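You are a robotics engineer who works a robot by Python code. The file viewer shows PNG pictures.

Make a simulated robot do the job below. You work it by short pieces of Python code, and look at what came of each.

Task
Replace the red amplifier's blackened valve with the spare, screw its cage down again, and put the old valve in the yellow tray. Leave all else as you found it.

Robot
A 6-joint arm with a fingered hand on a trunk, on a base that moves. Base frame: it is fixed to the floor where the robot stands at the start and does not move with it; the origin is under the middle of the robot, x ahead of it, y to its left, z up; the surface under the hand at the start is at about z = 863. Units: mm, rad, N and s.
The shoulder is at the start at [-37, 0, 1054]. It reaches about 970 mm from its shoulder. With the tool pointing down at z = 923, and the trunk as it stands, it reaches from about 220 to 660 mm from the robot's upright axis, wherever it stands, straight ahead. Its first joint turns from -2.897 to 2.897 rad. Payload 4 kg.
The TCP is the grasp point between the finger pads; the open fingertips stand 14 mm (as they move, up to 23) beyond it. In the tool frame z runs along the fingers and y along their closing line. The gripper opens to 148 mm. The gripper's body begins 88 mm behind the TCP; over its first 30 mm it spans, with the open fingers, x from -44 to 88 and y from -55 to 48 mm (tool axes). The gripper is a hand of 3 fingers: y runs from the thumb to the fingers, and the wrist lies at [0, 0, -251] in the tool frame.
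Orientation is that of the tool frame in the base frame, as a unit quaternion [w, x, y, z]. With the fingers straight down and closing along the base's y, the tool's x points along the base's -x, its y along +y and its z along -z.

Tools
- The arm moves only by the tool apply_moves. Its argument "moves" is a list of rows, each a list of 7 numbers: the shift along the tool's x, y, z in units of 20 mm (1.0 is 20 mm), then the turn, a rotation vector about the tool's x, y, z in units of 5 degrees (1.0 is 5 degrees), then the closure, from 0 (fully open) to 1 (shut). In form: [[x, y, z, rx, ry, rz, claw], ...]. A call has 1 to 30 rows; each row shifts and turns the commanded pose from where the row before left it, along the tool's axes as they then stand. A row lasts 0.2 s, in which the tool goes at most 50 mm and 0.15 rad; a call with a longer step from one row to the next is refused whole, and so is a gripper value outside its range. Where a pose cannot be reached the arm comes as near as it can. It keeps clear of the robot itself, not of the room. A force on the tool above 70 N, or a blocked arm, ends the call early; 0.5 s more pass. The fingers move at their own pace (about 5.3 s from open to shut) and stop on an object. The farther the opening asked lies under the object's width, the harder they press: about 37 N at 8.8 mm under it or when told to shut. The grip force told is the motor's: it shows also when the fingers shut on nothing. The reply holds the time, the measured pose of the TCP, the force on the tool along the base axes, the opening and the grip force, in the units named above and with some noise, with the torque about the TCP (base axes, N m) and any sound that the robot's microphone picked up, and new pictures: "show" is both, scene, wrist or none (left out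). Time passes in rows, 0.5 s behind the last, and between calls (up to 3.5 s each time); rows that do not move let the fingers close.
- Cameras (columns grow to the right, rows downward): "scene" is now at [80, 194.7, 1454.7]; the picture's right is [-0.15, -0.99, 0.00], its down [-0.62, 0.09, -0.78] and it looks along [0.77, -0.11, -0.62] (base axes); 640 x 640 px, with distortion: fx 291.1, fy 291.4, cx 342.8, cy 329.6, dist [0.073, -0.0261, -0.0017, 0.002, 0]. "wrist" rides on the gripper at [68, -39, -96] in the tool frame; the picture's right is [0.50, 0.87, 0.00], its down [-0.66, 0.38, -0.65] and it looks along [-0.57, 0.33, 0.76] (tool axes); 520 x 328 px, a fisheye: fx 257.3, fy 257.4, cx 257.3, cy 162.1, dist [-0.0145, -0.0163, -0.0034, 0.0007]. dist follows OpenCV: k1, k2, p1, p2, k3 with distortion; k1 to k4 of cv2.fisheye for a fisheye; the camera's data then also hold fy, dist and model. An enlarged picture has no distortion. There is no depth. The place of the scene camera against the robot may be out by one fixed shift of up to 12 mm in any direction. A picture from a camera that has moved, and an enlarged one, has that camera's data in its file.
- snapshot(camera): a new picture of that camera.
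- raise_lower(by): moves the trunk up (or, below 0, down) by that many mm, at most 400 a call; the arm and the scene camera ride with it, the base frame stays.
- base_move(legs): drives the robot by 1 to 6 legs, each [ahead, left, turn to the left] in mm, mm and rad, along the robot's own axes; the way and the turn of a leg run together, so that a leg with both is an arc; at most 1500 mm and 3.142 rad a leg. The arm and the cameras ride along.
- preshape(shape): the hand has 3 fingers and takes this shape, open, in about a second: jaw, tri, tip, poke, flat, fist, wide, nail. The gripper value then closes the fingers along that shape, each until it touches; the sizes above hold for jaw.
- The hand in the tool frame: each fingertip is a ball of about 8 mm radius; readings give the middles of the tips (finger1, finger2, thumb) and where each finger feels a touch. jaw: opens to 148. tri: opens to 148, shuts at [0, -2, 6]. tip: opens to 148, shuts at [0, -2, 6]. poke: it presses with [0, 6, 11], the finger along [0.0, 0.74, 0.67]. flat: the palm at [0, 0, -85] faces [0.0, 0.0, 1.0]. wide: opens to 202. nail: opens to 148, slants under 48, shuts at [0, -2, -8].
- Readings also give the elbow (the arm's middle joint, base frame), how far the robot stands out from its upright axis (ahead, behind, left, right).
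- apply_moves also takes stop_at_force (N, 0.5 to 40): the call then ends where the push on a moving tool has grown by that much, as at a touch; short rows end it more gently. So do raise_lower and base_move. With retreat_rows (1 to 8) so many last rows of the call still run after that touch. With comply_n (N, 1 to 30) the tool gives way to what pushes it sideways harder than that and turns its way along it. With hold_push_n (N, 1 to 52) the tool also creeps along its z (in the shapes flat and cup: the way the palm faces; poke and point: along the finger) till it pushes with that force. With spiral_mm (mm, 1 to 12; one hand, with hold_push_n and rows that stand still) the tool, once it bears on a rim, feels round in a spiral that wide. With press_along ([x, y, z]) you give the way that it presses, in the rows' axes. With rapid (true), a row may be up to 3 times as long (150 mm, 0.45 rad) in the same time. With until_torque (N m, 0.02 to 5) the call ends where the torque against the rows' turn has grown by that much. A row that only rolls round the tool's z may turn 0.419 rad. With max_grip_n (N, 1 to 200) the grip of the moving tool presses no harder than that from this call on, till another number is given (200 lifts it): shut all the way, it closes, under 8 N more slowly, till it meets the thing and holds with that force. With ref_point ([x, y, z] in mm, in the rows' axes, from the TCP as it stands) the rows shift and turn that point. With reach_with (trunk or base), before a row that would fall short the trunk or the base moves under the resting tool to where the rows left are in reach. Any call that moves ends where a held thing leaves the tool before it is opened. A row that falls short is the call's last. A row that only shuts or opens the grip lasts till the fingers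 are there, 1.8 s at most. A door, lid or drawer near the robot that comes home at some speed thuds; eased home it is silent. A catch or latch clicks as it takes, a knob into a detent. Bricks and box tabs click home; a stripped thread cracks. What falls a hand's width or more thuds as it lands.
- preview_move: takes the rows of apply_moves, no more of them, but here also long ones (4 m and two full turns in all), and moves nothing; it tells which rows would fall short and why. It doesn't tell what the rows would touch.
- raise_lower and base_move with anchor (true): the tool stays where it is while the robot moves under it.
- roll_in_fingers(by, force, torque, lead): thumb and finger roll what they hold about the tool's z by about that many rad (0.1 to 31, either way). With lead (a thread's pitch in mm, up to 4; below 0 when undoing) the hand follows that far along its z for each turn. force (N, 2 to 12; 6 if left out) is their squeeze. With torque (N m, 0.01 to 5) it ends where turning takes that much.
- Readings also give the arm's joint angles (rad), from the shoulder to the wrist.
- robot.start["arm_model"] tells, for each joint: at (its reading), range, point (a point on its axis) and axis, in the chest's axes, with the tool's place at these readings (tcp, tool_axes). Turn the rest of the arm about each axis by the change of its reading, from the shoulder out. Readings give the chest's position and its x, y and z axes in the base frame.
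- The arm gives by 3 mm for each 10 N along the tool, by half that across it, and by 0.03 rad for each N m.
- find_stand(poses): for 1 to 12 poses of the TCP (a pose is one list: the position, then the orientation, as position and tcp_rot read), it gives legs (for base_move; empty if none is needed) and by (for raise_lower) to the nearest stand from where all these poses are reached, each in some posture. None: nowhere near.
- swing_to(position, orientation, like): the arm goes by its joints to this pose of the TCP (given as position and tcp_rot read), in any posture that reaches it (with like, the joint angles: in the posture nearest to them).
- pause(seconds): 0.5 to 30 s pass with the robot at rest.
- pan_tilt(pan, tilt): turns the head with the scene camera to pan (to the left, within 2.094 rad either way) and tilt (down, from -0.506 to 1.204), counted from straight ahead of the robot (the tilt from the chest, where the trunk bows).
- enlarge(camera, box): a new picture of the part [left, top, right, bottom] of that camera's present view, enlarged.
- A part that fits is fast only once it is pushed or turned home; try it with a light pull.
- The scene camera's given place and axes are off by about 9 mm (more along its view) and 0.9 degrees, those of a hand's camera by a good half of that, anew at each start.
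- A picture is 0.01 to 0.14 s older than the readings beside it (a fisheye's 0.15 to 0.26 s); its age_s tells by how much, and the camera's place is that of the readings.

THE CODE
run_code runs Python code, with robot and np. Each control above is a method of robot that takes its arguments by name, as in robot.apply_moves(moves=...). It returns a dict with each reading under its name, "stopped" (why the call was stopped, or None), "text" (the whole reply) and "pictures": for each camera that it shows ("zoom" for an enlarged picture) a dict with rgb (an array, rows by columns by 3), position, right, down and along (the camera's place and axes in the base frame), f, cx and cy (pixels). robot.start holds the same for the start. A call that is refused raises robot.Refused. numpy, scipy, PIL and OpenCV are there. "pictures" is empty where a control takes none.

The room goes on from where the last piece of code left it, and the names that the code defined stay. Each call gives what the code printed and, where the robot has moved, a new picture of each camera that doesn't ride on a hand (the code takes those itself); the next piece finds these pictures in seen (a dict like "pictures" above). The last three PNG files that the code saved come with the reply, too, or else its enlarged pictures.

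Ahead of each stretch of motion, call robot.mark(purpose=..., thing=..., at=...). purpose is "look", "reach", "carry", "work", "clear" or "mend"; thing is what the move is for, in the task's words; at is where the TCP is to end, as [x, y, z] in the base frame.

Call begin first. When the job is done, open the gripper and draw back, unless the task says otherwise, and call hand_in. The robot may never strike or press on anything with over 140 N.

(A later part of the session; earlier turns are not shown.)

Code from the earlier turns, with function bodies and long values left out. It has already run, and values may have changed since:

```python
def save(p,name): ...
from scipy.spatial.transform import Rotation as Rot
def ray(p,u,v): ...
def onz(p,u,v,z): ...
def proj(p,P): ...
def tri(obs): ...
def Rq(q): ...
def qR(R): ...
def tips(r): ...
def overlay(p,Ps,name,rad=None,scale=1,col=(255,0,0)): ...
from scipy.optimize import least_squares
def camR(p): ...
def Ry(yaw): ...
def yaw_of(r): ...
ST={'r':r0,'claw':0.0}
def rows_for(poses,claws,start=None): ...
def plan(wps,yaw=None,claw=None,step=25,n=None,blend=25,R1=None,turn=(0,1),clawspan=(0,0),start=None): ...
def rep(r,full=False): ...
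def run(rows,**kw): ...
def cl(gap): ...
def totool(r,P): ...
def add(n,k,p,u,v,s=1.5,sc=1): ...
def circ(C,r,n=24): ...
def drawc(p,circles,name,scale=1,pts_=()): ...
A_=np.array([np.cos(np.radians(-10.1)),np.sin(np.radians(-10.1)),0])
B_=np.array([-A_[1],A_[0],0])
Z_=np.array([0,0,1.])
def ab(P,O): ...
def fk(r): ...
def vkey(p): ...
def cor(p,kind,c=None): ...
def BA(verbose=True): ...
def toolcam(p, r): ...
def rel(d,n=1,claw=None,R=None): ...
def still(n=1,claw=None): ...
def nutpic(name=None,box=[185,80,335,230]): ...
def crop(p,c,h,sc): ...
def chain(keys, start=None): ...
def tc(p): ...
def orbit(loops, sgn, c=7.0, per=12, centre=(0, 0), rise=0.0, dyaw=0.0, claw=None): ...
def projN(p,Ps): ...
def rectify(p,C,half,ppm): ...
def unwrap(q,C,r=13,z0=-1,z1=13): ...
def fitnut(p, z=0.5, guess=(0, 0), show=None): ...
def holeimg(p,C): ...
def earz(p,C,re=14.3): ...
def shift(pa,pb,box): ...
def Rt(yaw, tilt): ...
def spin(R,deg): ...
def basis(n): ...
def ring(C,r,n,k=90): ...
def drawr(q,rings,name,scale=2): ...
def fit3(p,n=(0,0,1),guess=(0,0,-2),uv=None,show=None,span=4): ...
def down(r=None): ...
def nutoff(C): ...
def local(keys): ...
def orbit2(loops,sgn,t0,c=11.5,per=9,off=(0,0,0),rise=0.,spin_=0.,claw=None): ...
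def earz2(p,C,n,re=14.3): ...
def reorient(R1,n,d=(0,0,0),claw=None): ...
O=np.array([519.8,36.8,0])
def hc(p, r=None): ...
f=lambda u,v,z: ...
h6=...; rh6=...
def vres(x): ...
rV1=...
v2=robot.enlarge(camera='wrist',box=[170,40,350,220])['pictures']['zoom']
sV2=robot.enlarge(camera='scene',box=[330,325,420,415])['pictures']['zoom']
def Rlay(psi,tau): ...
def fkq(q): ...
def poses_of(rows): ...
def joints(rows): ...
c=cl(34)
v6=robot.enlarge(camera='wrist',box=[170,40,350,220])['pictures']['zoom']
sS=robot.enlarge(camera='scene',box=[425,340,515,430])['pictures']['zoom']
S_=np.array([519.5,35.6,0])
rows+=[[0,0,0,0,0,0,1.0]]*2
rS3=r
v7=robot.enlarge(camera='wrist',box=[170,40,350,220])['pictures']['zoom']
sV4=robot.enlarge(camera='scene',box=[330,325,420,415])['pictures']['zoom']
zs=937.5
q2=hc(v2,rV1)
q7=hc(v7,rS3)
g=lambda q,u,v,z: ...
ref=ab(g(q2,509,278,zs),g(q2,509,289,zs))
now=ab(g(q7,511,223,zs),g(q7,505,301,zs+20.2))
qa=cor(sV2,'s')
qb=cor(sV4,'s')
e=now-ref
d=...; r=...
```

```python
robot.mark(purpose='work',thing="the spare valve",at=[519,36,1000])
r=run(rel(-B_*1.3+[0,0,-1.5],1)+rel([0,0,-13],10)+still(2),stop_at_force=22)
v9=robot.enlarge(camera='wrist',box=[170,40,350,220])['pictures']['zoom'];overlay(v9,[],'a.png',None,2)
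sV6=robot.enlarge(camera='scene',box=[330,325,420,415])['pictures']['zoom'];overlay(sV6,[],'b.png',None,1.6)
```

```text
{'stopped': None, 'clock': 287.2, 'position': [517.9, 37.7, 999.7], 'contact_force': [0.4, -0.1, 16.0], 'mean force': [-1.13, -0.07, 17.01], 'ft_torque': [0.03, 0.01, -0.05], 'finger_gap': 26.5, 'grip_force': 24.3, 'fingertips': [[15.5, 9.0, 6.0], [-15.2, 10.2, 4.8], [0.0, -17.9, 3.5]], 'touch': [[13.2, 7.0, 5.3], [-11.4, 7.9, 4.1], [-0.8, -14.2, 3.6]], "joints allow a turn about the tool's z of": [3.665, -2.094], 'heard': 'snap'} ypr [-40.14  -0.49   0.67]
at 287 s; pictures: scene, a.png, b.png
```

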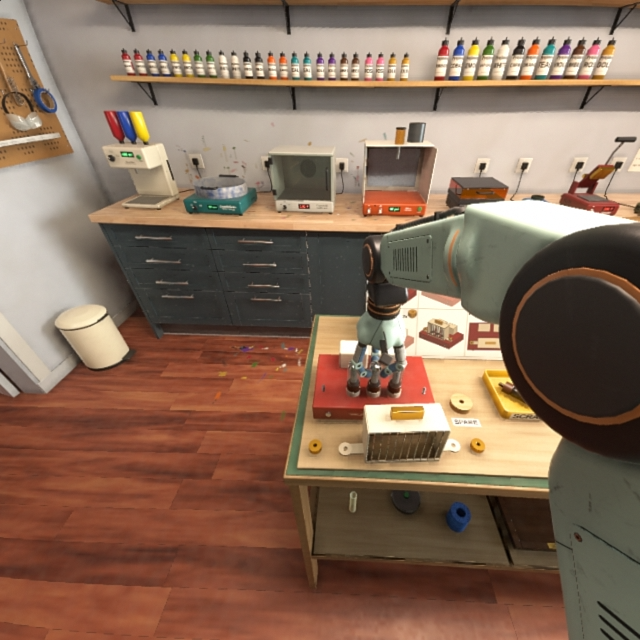

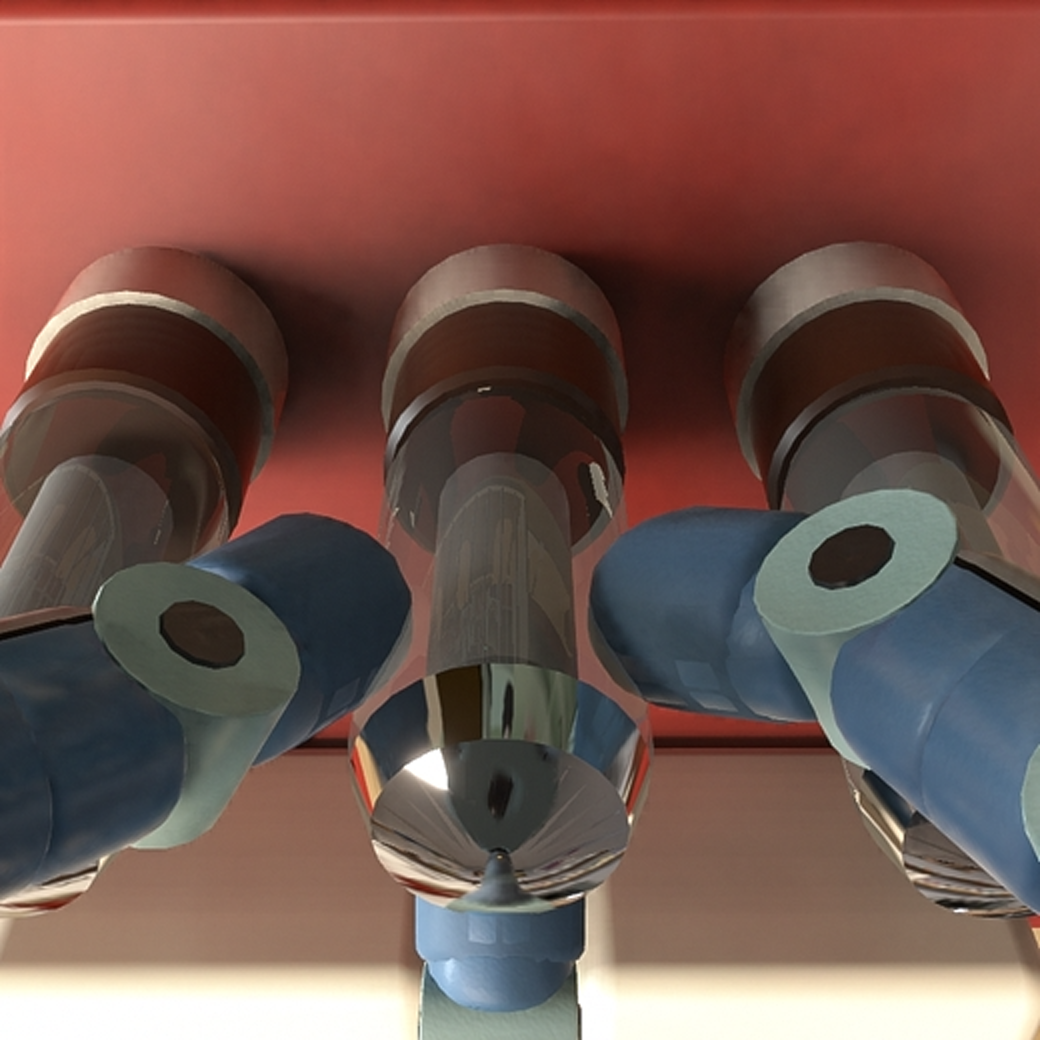

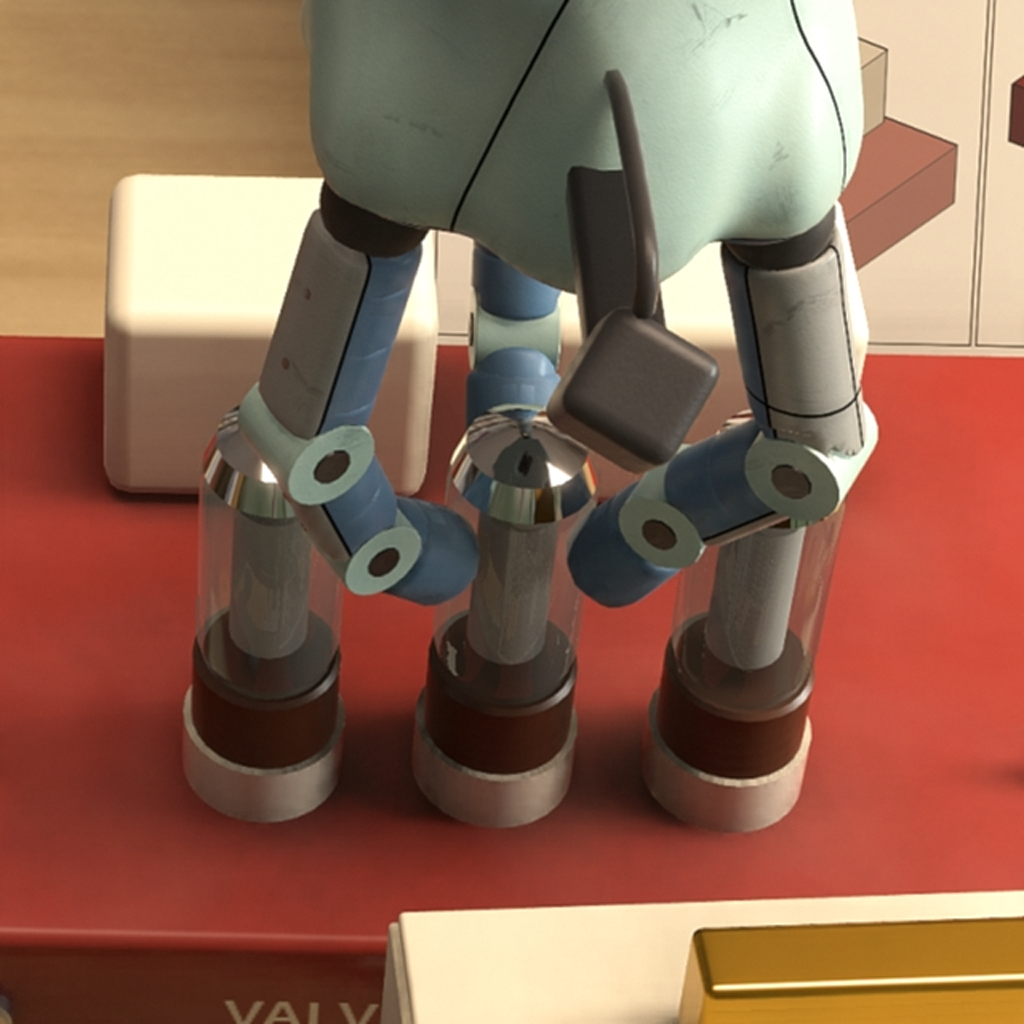

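```python
r=run(rel([0,0,9.5],4)+still(3))
for i in range(2):
    if r['mean force'][2]<-1.8 or 'heard' in r: break
    r=run(rel([0,0,1.6],2)+still(3),stop_at_force=4)
    if r['stopped']: break
v10=robot.enlarge(camera='wrist',box=[170,40,350,220])['pictures']['zoom'];overlay(v10,[],'a.png',None,2)
sK=robot.enlarge(camera='scene',box=[330,370,470,480])['pictures']['zoom'];overlay(sK,[],'b.png',None,1.6)
overlay(h6,[],'c.png',None,2)
```

```text
{'stopped': None, 'clock': 288.7, 'position': [518.3, 36.1, 1000.7], 'contact_force': [0.6, 0.8, -1.1], 'mean force': [0.72, 0.03, -1.44], 'ft_torque': [0.0, -0.01, 0.0], 'finger_gap': 26.0, 'grip_force': 17.3, 'fingertips': [[15.5, 9.0, 6.0], [-16.4, 8.8, 5.0], [0.3, -19.1, 5.1]], 'touch': [[13.5, 6.0, 5.3], [-11.7, 7.8, 5.2], [-1.0, -14.0, 5.5]], "joints allow a turn about the tool's z of": [3.665, -2.094]} ypr [-40.13  -0.35   0.37]
{'stopped': "stopped in row 4: the force on the tool changed by as much as was asked; the commanded pose now lies on the row's line, as far along as the tool got", 'clock': 290.1, 'position': [518.4, 36.0, 1000.6], 'contact_force': [-0.6, -0.6, -2.0], 'mean force': [-0.18, 0.48, -4.94], 'ft_torque': [-0.02, 0.04, 0.0], 'finger_gap': 25.3, 'grip_force': 25.4, 'fingertips': [[15.5, 9.0, 6.0], [-16.4, 8.8, 5.0], [-0.4, -18.1, 4.3]], 'touch': [[12.7, 6.0, 5.4], [-11.5, 7.6, 5.5], [-1.0, -13.3, 4.6]], "joints allow a turn about the tool's z of": [3.665, -2.094], 'stopped in row 4': "the force on the tool changed by as much as was asked; the commanded pose now lies on the row's line, as far along as the tool got"} ypr [-40.13  -0.31   0.48]
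at 290 s; pictures: scene, a.png, b.png, c.png
```

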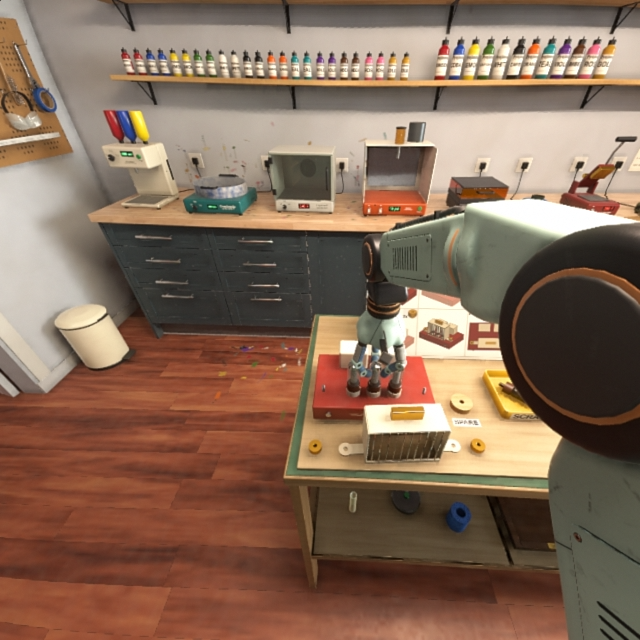

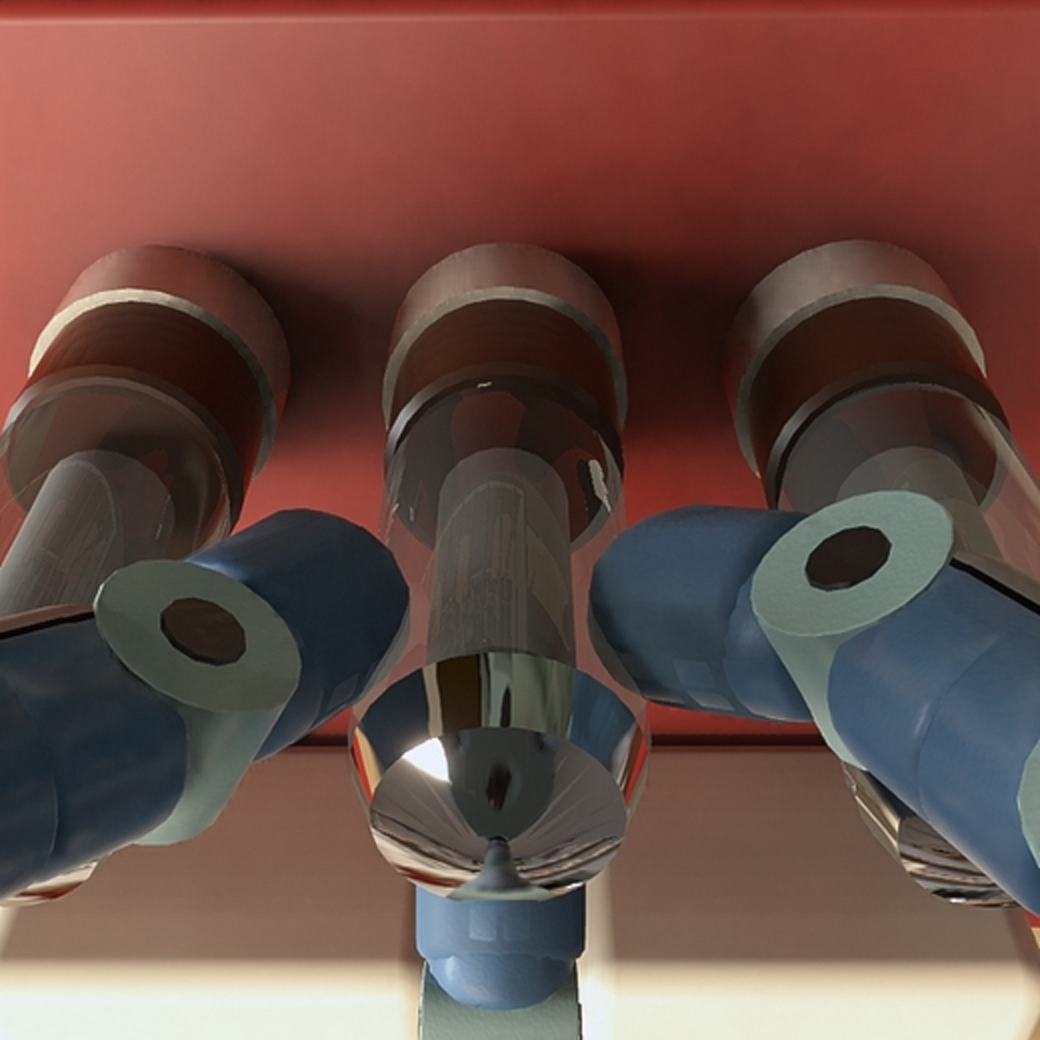

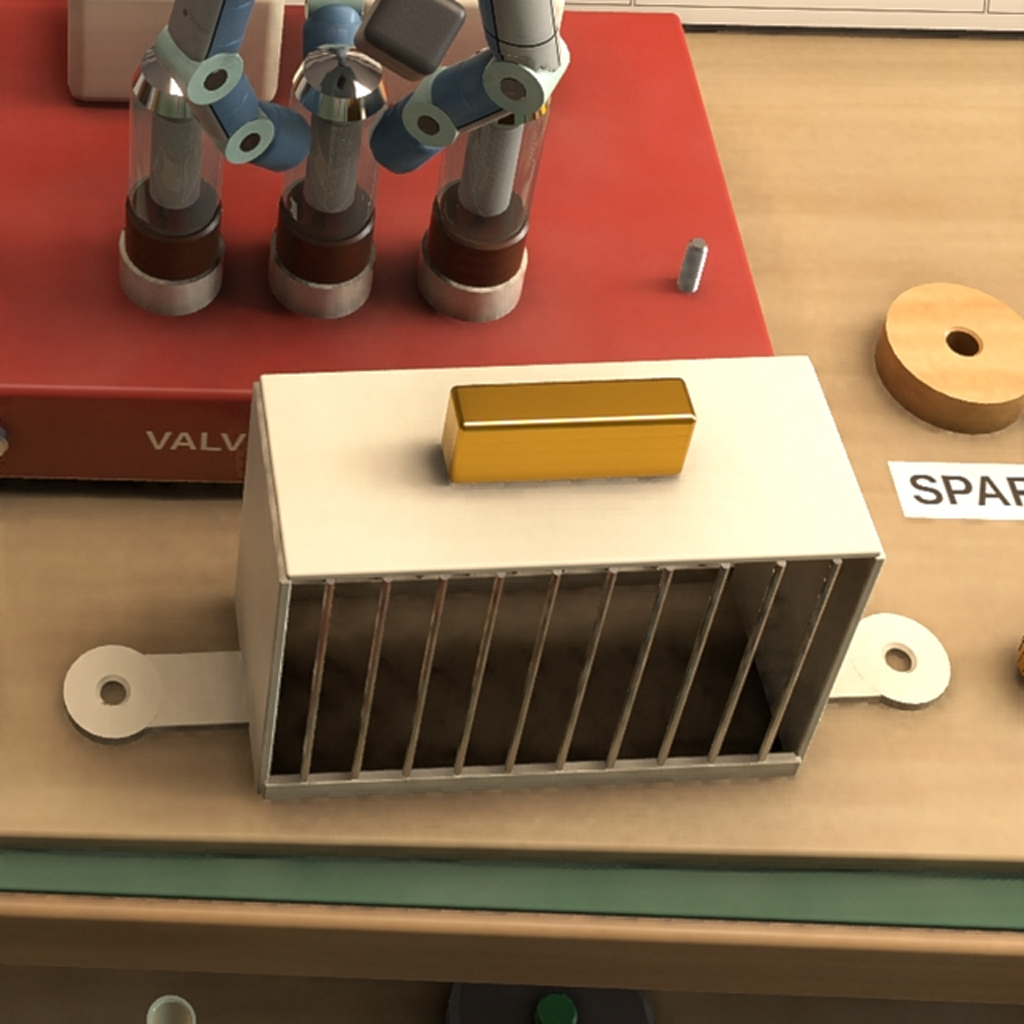

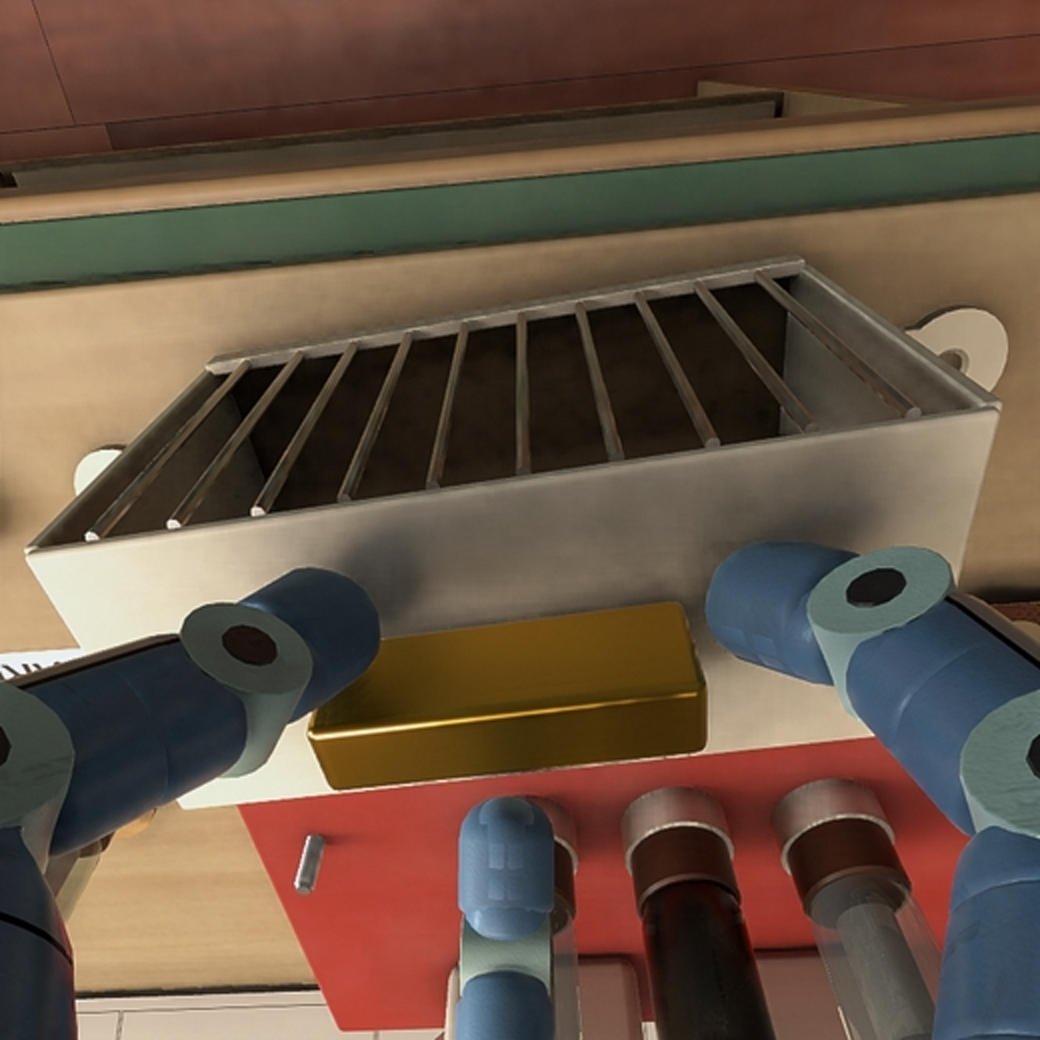

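```python
qk=cor(sK,'s');zt=870+106.5
cs_=np.array([onz(qk,u/1.6,v/1.6,zt) for u,v in((260,375),(807,355),(884,554),(287,576))]);print(cs_,cs_.mean(0))
e_=np.array([onz(qk,u/1.6,v/1.6,874.5) for u,v in((114,690),(899,657))]);print(e_,e_.mean(0),np.linalg.norm(e_[0]-e_[1]),np.degrees(np.arctan2(*(e_[0]-e_[1])[[1,0]]))-90)
hh=np.array([onz(qk,u/1.6,v/1.6,zt+22) for u,v in((451,386),(683,378),(697,419),(459,428))]);print(hh,hh.mean(0),np.linalg.norm(hh-np.roll(hh,1,0),axis=1))
q=hc(h6,rh6);hw=np.array([g(q,u,v,zt+23.5) for u,v in((308,738),(706,687),(705,750),(333,790))]);print(hw,hw.mean(0),np.degrees(np.arctan2(*(hw[1]-hw[0])[[1,0]]))-90)
print(g(q,26,551,zt+1),g(q,1001,406,zt+1))
```

```text
[[447.156  75.209 976.5  ]
 [431.98  -71.389 976.5  ]
 [371.959 -65.723 976.5  ]
 [387.719  81.158 976.5  ]] [409.703   4.814 976.5  ]
[[ 422.14   117.529  874.5  ]
 [ 398.833 -107.338  874.5  ]] [410.486   5.095 874.5  ] 226.0716675306081 -5.9175700667755535
[[420.51   32.866 998.5  ]
 [414.251 -25.947 998.5  ]
 [401.881 -24.915 998.5  ]
 [408.01   34.403 998.5  ]] [411.163   4.102 998.5  ] [12.594 59.145 12.413 59.635]
[[ 399.304  -14.37  1000.   ]
 [ 404.508   44.02  1000.   ]
 [ 416.537   42.756 1000.   ]
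 [ 410.467  -15.126 1000.   ]] [ 407.704   14.32  1000.   ] -5.093428467550055
[369.458 -53.549 977.5  ] [384.45   89.792 977.5  ]
at 290 s; pictures: none, as the robot has not moved
```

```python
robot.mark(purpose='clear',thing="the spare valve",at=[518,36,1040])
r=run(rel([0,0,-0.8],1)+still(1,cl(34)))
Bc=Rot.from_euler('z',-5.9,degrees=True).apply([0,1,0]);Ac=np.array([Bc[1],-Bc[0],0])
Hc=np.array([411.5,3,0])-Bc*7
robot.mark(purpose='reach',thing="the cage",at=[float(Hc[0]),float(Hc[1]),995.])
P=np.array(r['position'])
rows=plan([[P[0],P[1],1058],Hc+Z_*1052,Hc+Z_*1023],-5.9,cl(58),n=13,blend=22,turn=(0.3,0.9),clawspan=(0.36,0.5));rows+=[[0,0,0,0,0,0,rows[-1][6]]]*2
r=run(rows,show='both');rK=r
k1=robot.enlarge(camera='wrist',box=[130,0,390,230])['pictures']['zoom'];overlay(k1,[],'a.png',None,2)
```

```text
{'stopped': None, 'clock': 291.3, 'position': [518.8, 36.0, 999.4], 'contact_force': [0.0, -0.3, -0.2], 'ft_torque': [0.01, 0.02, 0.0], 'finger_gap': 34.1, 'grip_force': 0.1, 'fingertips': [[20.5, 11.7, 6.3], [-19.6, 12.7, 5.3], [0.1, -24.2, 5.0]], "joints allow a turn about the tool's z of": [3.665, -2.094]} ypr [-40.13  -0.42   0.52]
{'stopped': None, 'clock': 294.4, 'position': [409.3, -3.4, 1024.6], 'contact_force': [0.8, 0.6, 0.2], 'mean force': [0.1, 0.3, -0.09], 'ft_torque': [0.01, 0.0, 0.01], 'finger_gap': 56.8, 'grip_force': 0.0, 'fingertips': [[31.8, 19.5, 6.4], [-32.4, 18.1, 6.4], [-0.4, -37.3, 6.3]], "joints allow a turn about the tool's z of": [4.363, -1.396]} ypr [-6.07  0.23 -0.01]
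at 294 s; pictures: scene, a.png
```

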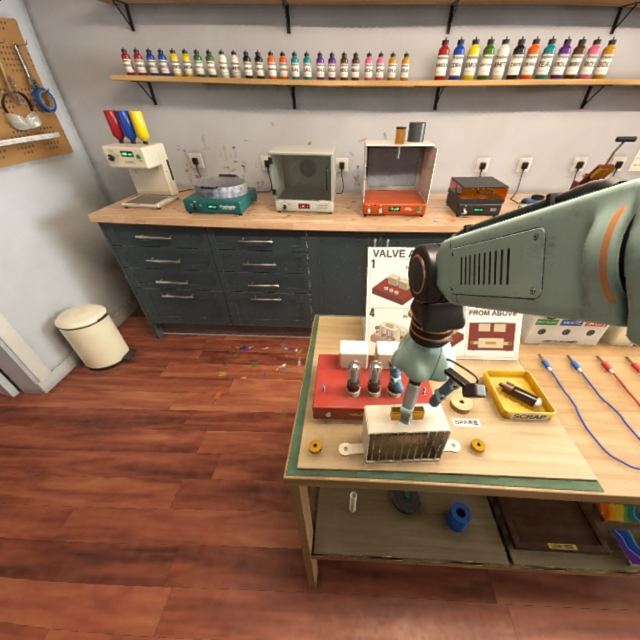

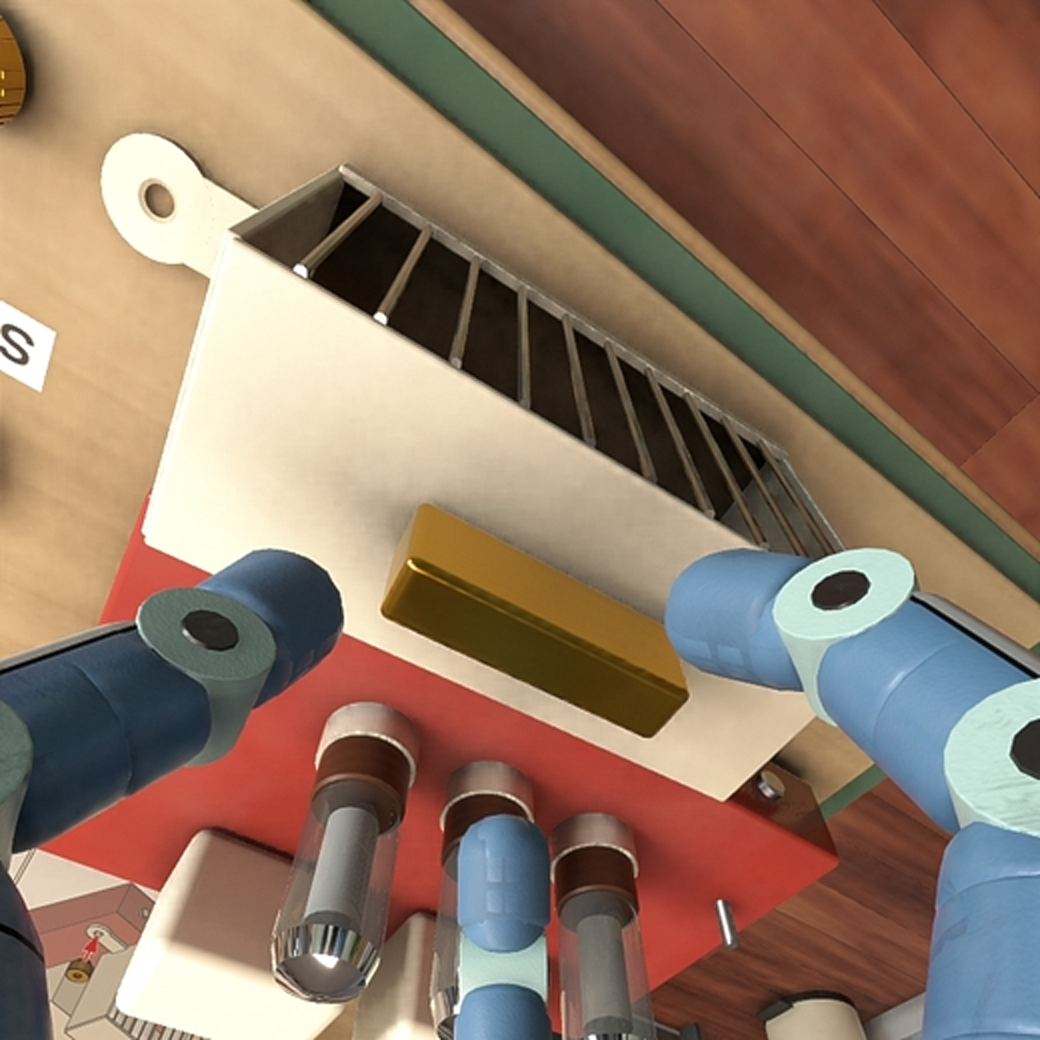

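```python
q=tc(k1)
for z in (23,25,27):
    hw=np.array([g(q,u,v,z) for u,v in((410,558),(691,695),(649,740),(379,614))]);print(z,hw.mean(0),np.linalg.norm(hw-np.roll(hw,1,0),axis=1),np.degrees(np.arctan2(*(hw[1]+hw[2]-hw[0]-hw[3])[:2])))
    cw_=np.array([g(q,u,v,z+22) for u,v in((228,233),(143,542),(724,801))]);print('  top',(cw_[0]+cw_[2])/2,np.linalg.norm(cw_[1]-cw_[0]),np.linalg.norm(cw_[2]-cw_[1]),np.degrees(np.arctan2(*(cw_[2]-cw_[1])[:2])),'ear',g(q,157,199,z+124))
```

```text
23 [ 0.789  7.167 23.   ] [12.583 58.393 13.19  58.452] 0.13599415011173113
  top [ 1.837  6.758 45.   ] 58.68394378083533 145.06367349505572 0.1865951786570654 ear [   0.71 -104.84  147.  ]
25 [-0.399  7.952 25.   ] [12.802 59.406 13.419 59.467] 0.1359941501117256
  top [ 0.855  7.411 47.   ] 59.53943316363124 147.1783989976202 0.1865951786570662 ear [   0.137 -105.399  149.   ]
27 [-1.587  8.736 27.   ] [13.02  60.42  13.648 60.482] 0.13599415011172697
  top [-0.127  8.064 49.   ] 60.39492254642713 149.2931245001847 0.18659517865706698 ear [  -0.436 -105.958  151.   ]
at 294 s; pictures: none, as the robot has not moved
```

```python
c=ST['claw']
r=run([[0,0.8/20,8/20,0,0,0,c],[0,0,9/20,0,0,0,c],[0,0,8/20,0,0,0,c],[0,0,5/20,0,0,0,c],[0,0,0,0,0,0,c]],stop_at_force=4)
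if not r['stopped']:
    r=run(still(3,1.0),max_grip_n=16);rK1=r
k2=robot.enlarge(camera='wrist',box=[130,0,390,230])['pictures']['zoom'];overlay(k2,[],'a.png',None,2)
sK2=robot.enlarge(camera='scene',box=[330,370,470,480])['pictures']['zoom'];overlay(sK2,[],'b.png',None,1.6)
```

```text
{'stopped': None, 'clock': 296.0, 'position': [409.4, -2.7, 995.9], 'contact_force': [-0.9, 0.2, 0.4], 'ft_torque': [-0.03, -0.02, -0.01], 'finger_gap': 56.8, 'grip_force': 0.0, 'fingertips': [[31.8, 19.5, 6.4], [-32.4, 18.1, 6.4], [-0.4, -37.3, 6.3]], "joints allow a turn about the tool's z of": [4.363, -1.396]} ypr [-6.07  0.34 -0.02]
{'stopped': None, 'clock': 298.7, 'position': [409.5, -2.7, 995.6], 'contact_force': [0.0, 0.8, 0.2], 'mean force': [0.04, 0.15, 0.12], 'ft_torque': [0.04, -0.04, -0.03], 'finger_gap': 26.8, 'grip_force': 15.7, 'fingertips': [[14.6, 6.4, 4.5], [-11.0, 5.0, 4.2], [0.3, -25.4, 4.7]], 'touch': [[8.8, 6.5, 5.1], [-5.3, 4.9, 4.9], [0.3, -19.0, 4.9]], "joints allow a turn about the tool's z of": [4.363, -1.396]} ypr [-6.07  0.23 -0.01]
at 299 s; pictures: scene, a.png, b.png
```

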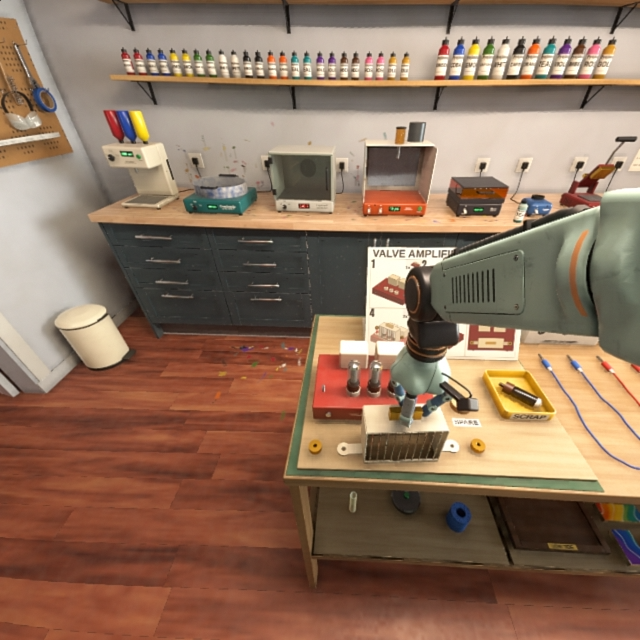

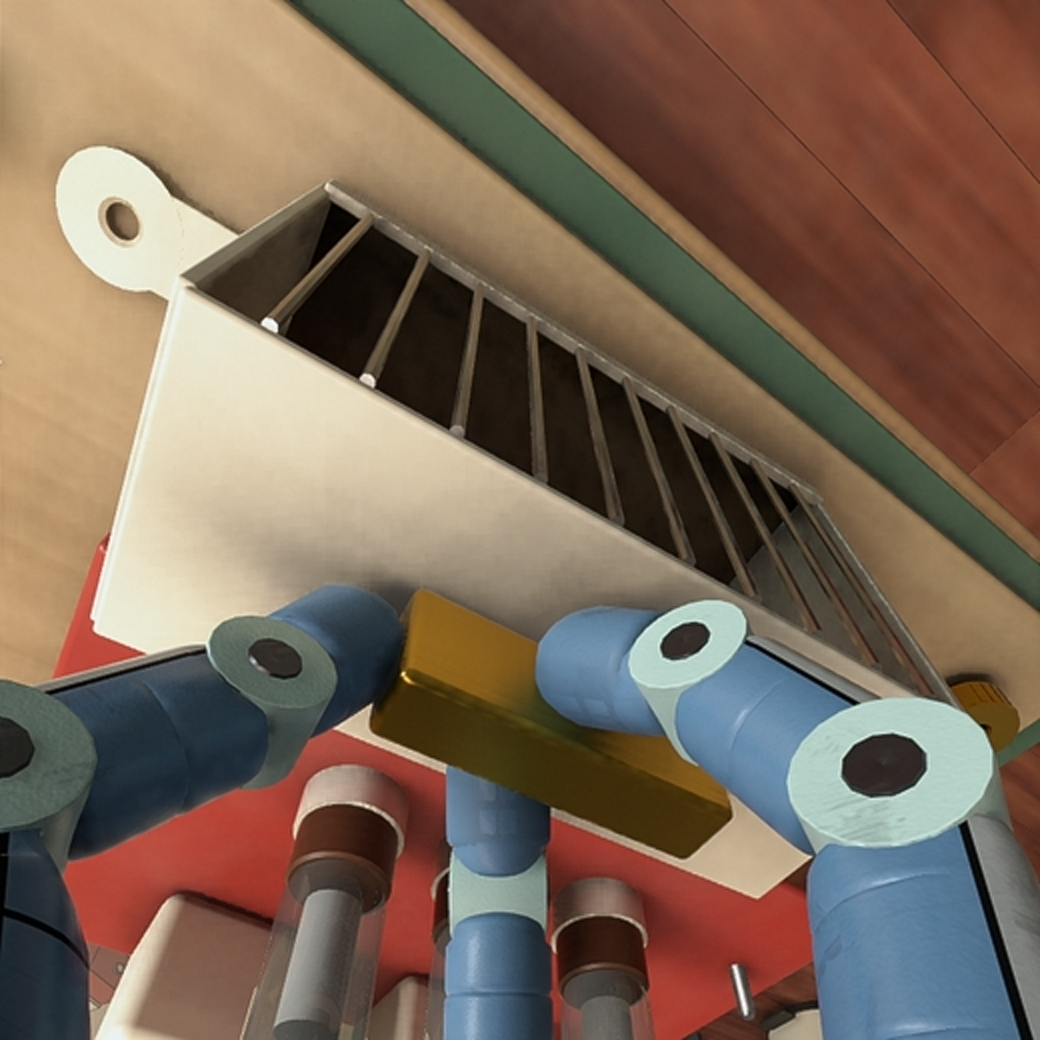

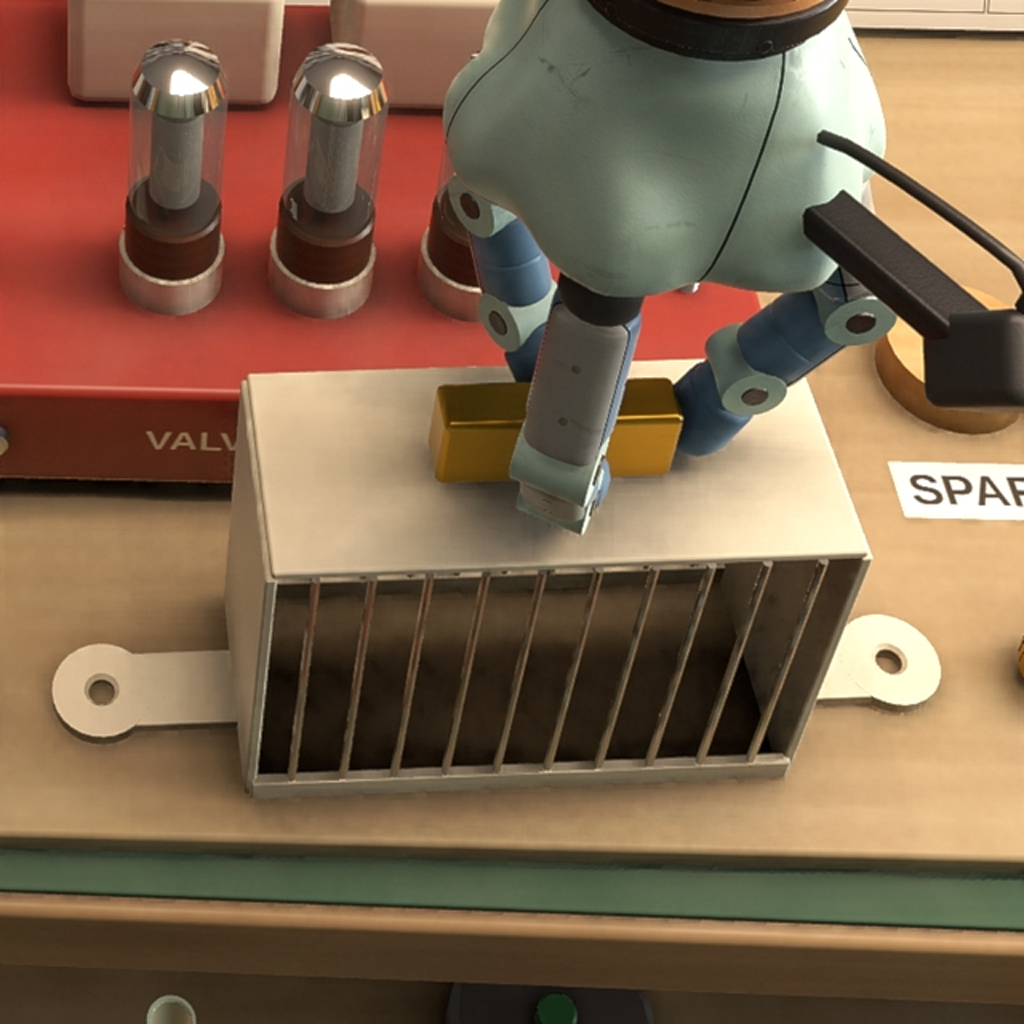

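```python
TK=np.array([519.4,36.8,0])+A_*1.3-B_*11
robot.mark(purpose='carry',thing="the cage",at=[float(TK[0]),float(TK[1]),1047.])
P=np.array(r['position'])
rows=plan([[P[0],P[1],1172],TK+Z_*1174,TK+Z_*1152],-9.9,n=22,blend=30,turn=(0.2,0.8));rows+=[[0,0,0,0,0,0,1.0]]*2
r=run(rows);rK2=r
k3=robot.enlarge(camera='wrist',box=[130,0,390,230])['pictures']['zoom'];overlay(k3,[],'a.png',None,2)
sK3=robot.enlarge(camera='scene',box=[305,285,455,435])['pictures']['zoom'];overlay(sK3,[],'b.png',None,1.6)
```

```text
{'stopped': None, 'clock': 303.7, 'position': [520.3, 27.4, 1151.5], 'contact_force': [0.2, 1.0, -2.3], 'mean force': [-0.29, 0.12, -2.38], 'ft_torque': [-0.03, 0.0, -0.02], 'finger_gap': 26.3, 'grip_force': 16.1, 'fingertips': [[13.4, 9.3, 4.9], [-10.9, 5.8, 6.2], [-0.1, -24.6, 4.0]], 'touch': [[7.5, 9.4, 5.7], [-6.2, 6.8, 6.4], [0.2, -18.2, 5.4]], "joints allow a turn about the tool's z of": [4.363, -1.571]} ypr [-9.76  0.22 -0.13]
at 304 s; pictures: scene, a.png, b.png
```

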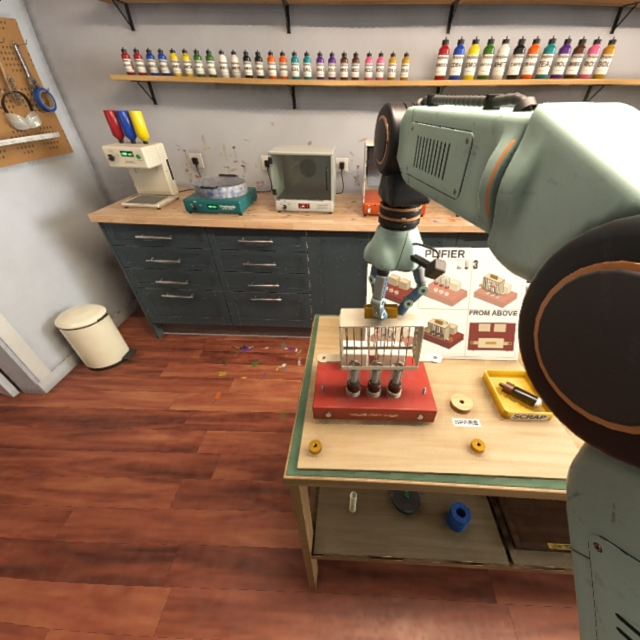

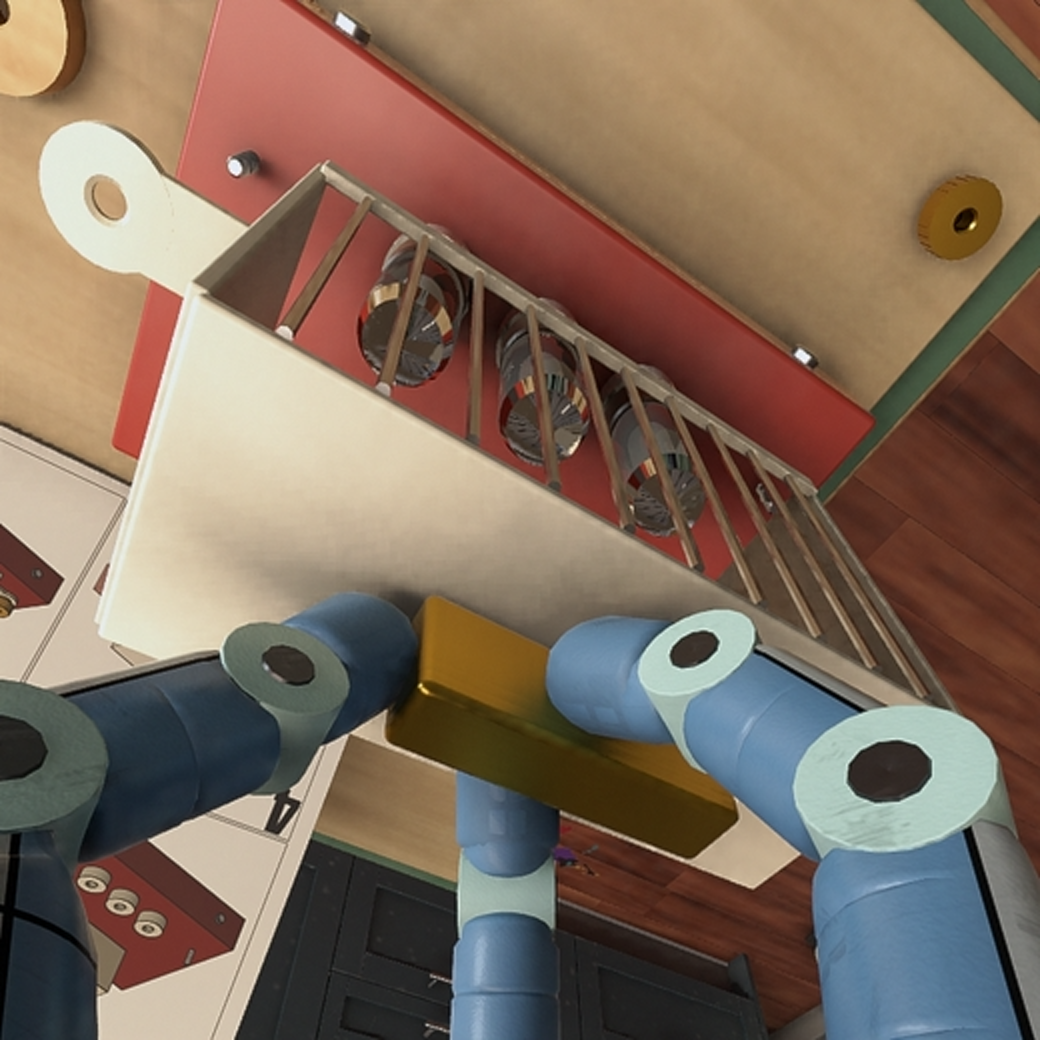

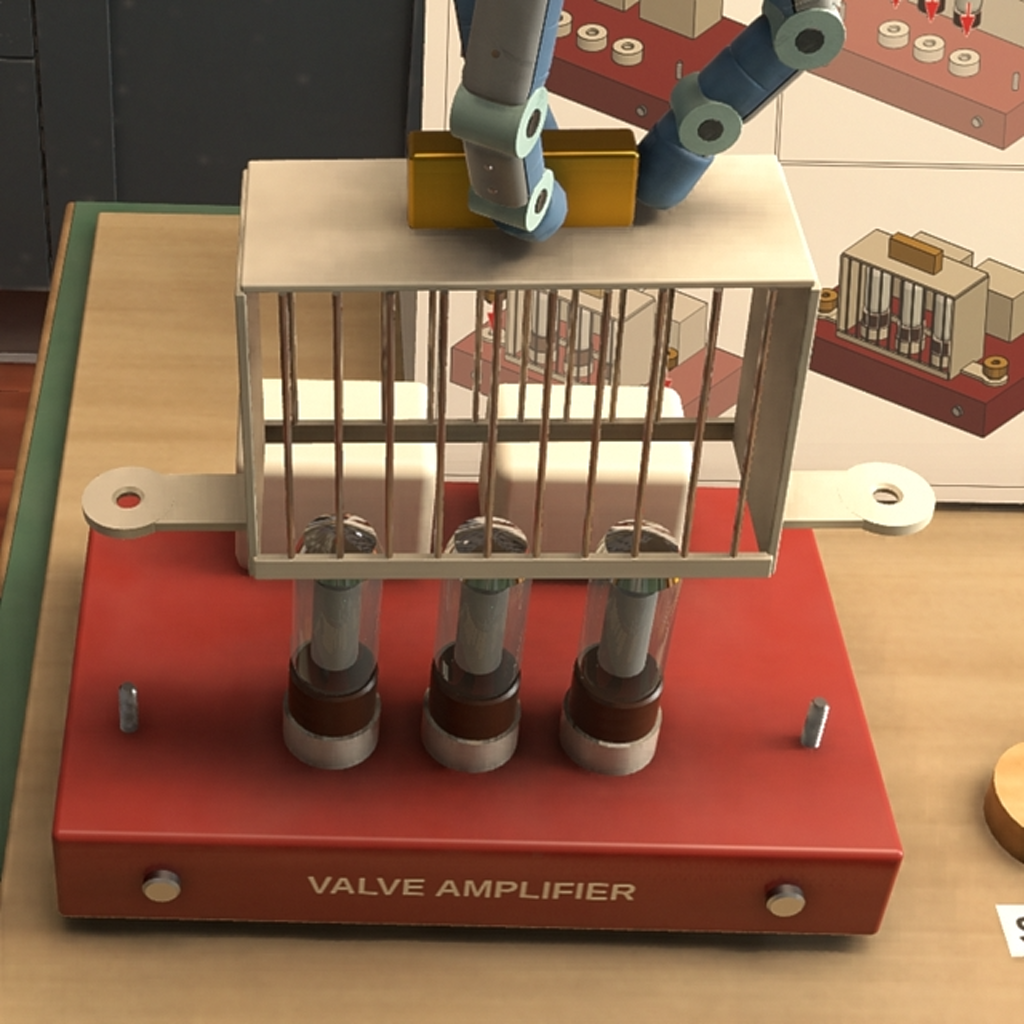

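```python
q=tc(k2);zT=19.0;zB=zT+106
F0={'earR':((120,221),zB-4.5),'tFR':((181,279),zT+1),'tBR':((92,628),zT),'tBL':((760,896),zT),'bFR':((329,182),zB),'bFL':((822,493),zB)}
M0={k:g(q,*uv,z) for k,(uv,z) in F0.items()};print(M0)
yb=(M0['tBL']-M0['tBR'])+(M0['bFL']-M0['bFR']);yb/=np.linalg.norm(yb);print(yb)
M0['earL']=M0['earR']+yb*225.5
def cagefit(p,obs):
    q=tc(p)
    def f(x): R=Rot.from_rotvec(x[3:]);return np.ravel([(projN(q,[R.apply(M0[k])+x[:3]])[0]+.25)*2-uv for k,uv in obs.items()])
    s=least_squares(f,np.zeros(6),x_scale=[1,1,1,.01,.01,.01]);print('fit',s.x[:3],np.degrees(s.x[3:]),s.fun.round(1))
    R=Rot.from_rotvec(s.x[3:]);return R,{k:R.apply(v)+s.x[:3] for k,v in M0.items()}
Rc,M1=cagefit(k3,dict(earR=(105,201),tFR=(191,284),tBR=(99,634),tBL=(755,887),bFR=(325,161),bFL=(815,486)))
P=np.array(r['position']);Rn=Rq(r['tcp_rot'])
eL,eR=P+Rn@M1['earL'],P+Rn@M1['earR'];print(eL,eR)
qs=cor(sK3,'s');gs=lambda q,u,v,z:onz(q,(u+.5)/1.6-.5,(v+.5)/1.6-.5,z)
stL,stR=gs(qs,128,687,943),gs(qs,821,702,943)
print('scene',gs(qs,128,497,eL[2]),gs(qs,888,493,eR[2]),'studs',stL,stR,np.degrees(np.arctan2(*(stL-stR)[[1,0]]))-90)
print('wrist stud R',g(hc(k3),235,168,943),g(hc(k3),768,505,943))
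```

```text
{'earR': array([  -0.3  , -103.936,  120.5  ]), 'tFR': array([ 29.992, -64.673,  20.   ]), 'tBR': array([-30.263, -64.314,  19.   ]), 'tBL': array([-29.448,  85.243,  19.   ]), 'bFR': array([ 30.079, -64.869, 125.   ]), 'bFL': array([ 31.431,  87.979, 125.   ])}
[ 0.007  1.    -0.   ]
fit [-0.297  2.45  -0.099] [2.283 1.138 1.011] [ 0.9 -0.9  2.   1.2 -3.4 -1.3  0.6  0.2 -1.3  1.9  0.9 -2.1]
[ 538.63   144.838 1026.11 ] [ 498.25   -76.813 1035.633]
scene [ 542.118  146.323 1026.11 ] [ 500.746  -77.423 1035.633] studs [539.745 149.693 943.   ] [500.243 -73.402 943.   ] -10.041030015485461
wrist stud R [498.515 -73.327 943.   ] [537.771 146.552 943.   ]
at 304 s; pictures: none, as the robot has not moved
```

```python
Rdes=Ry(-10.1)@Rot.from_euler('z',0.4,degrees=True).as_matrix()@Rc.inv().as_matrix()
mid=(M1['earL']+M1['earR'])/2;print(Rdes@(M1['earL']-M1['earR'])/225.5,B_)
Pt=np.array([518.0,36.8,955.])-Rdes@mid;print(Pt)
rows=chain([(Pt+Z_*52,Rdes,1.0,3),(Pt,Rdes,1.0,7)]);rows+=[[0,0,0,0,0,0,1.0]]*2
r=run(rows);rK3=r
k4=robot.enlarge(camera='wrist',box=[130,0,390,230])['pictures']['zoom'];overlay(k4,[],'a.png',None,2)
sK4=robot.enlarge(camera='scene',box=[305,315,445,445])['pictures']['zoom'];overlay(sK4,[],'b.png',None,1.6)
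```

```text
[0.175 0.985 0.   ] [0.175 0.985 0.   ]
[ 516.201   25.682 1075.298]
{'stopped': None, 'clock': 306.4, 'position': [516.5, 24.7, 1075.1], 'contact_force': [0.4, 0.1, -1.8], 'mean force': [-0.03, 0.18, -2.11], 'ft_torque': [0.01, -0.02, 0.0], 'finger_gap': 26.3, 'grip_force': 16.0, 'fingertips': [[13.3, 9.3, 5.0], [-10.8, 7.8, 6.2], [-0.1, -24.6, 4.0]], 'touch': [[8.1, 9.8, 4.5], [-6.1, 7.9, 6.6], [-0.1, -17.9, 4.9]], "joints allow a turn about the tool's z of": [4.363, -1.571]} ypr [-9.44 -1.53  2.31]
at 306 s; pictures: scene, a.png, b.png
```

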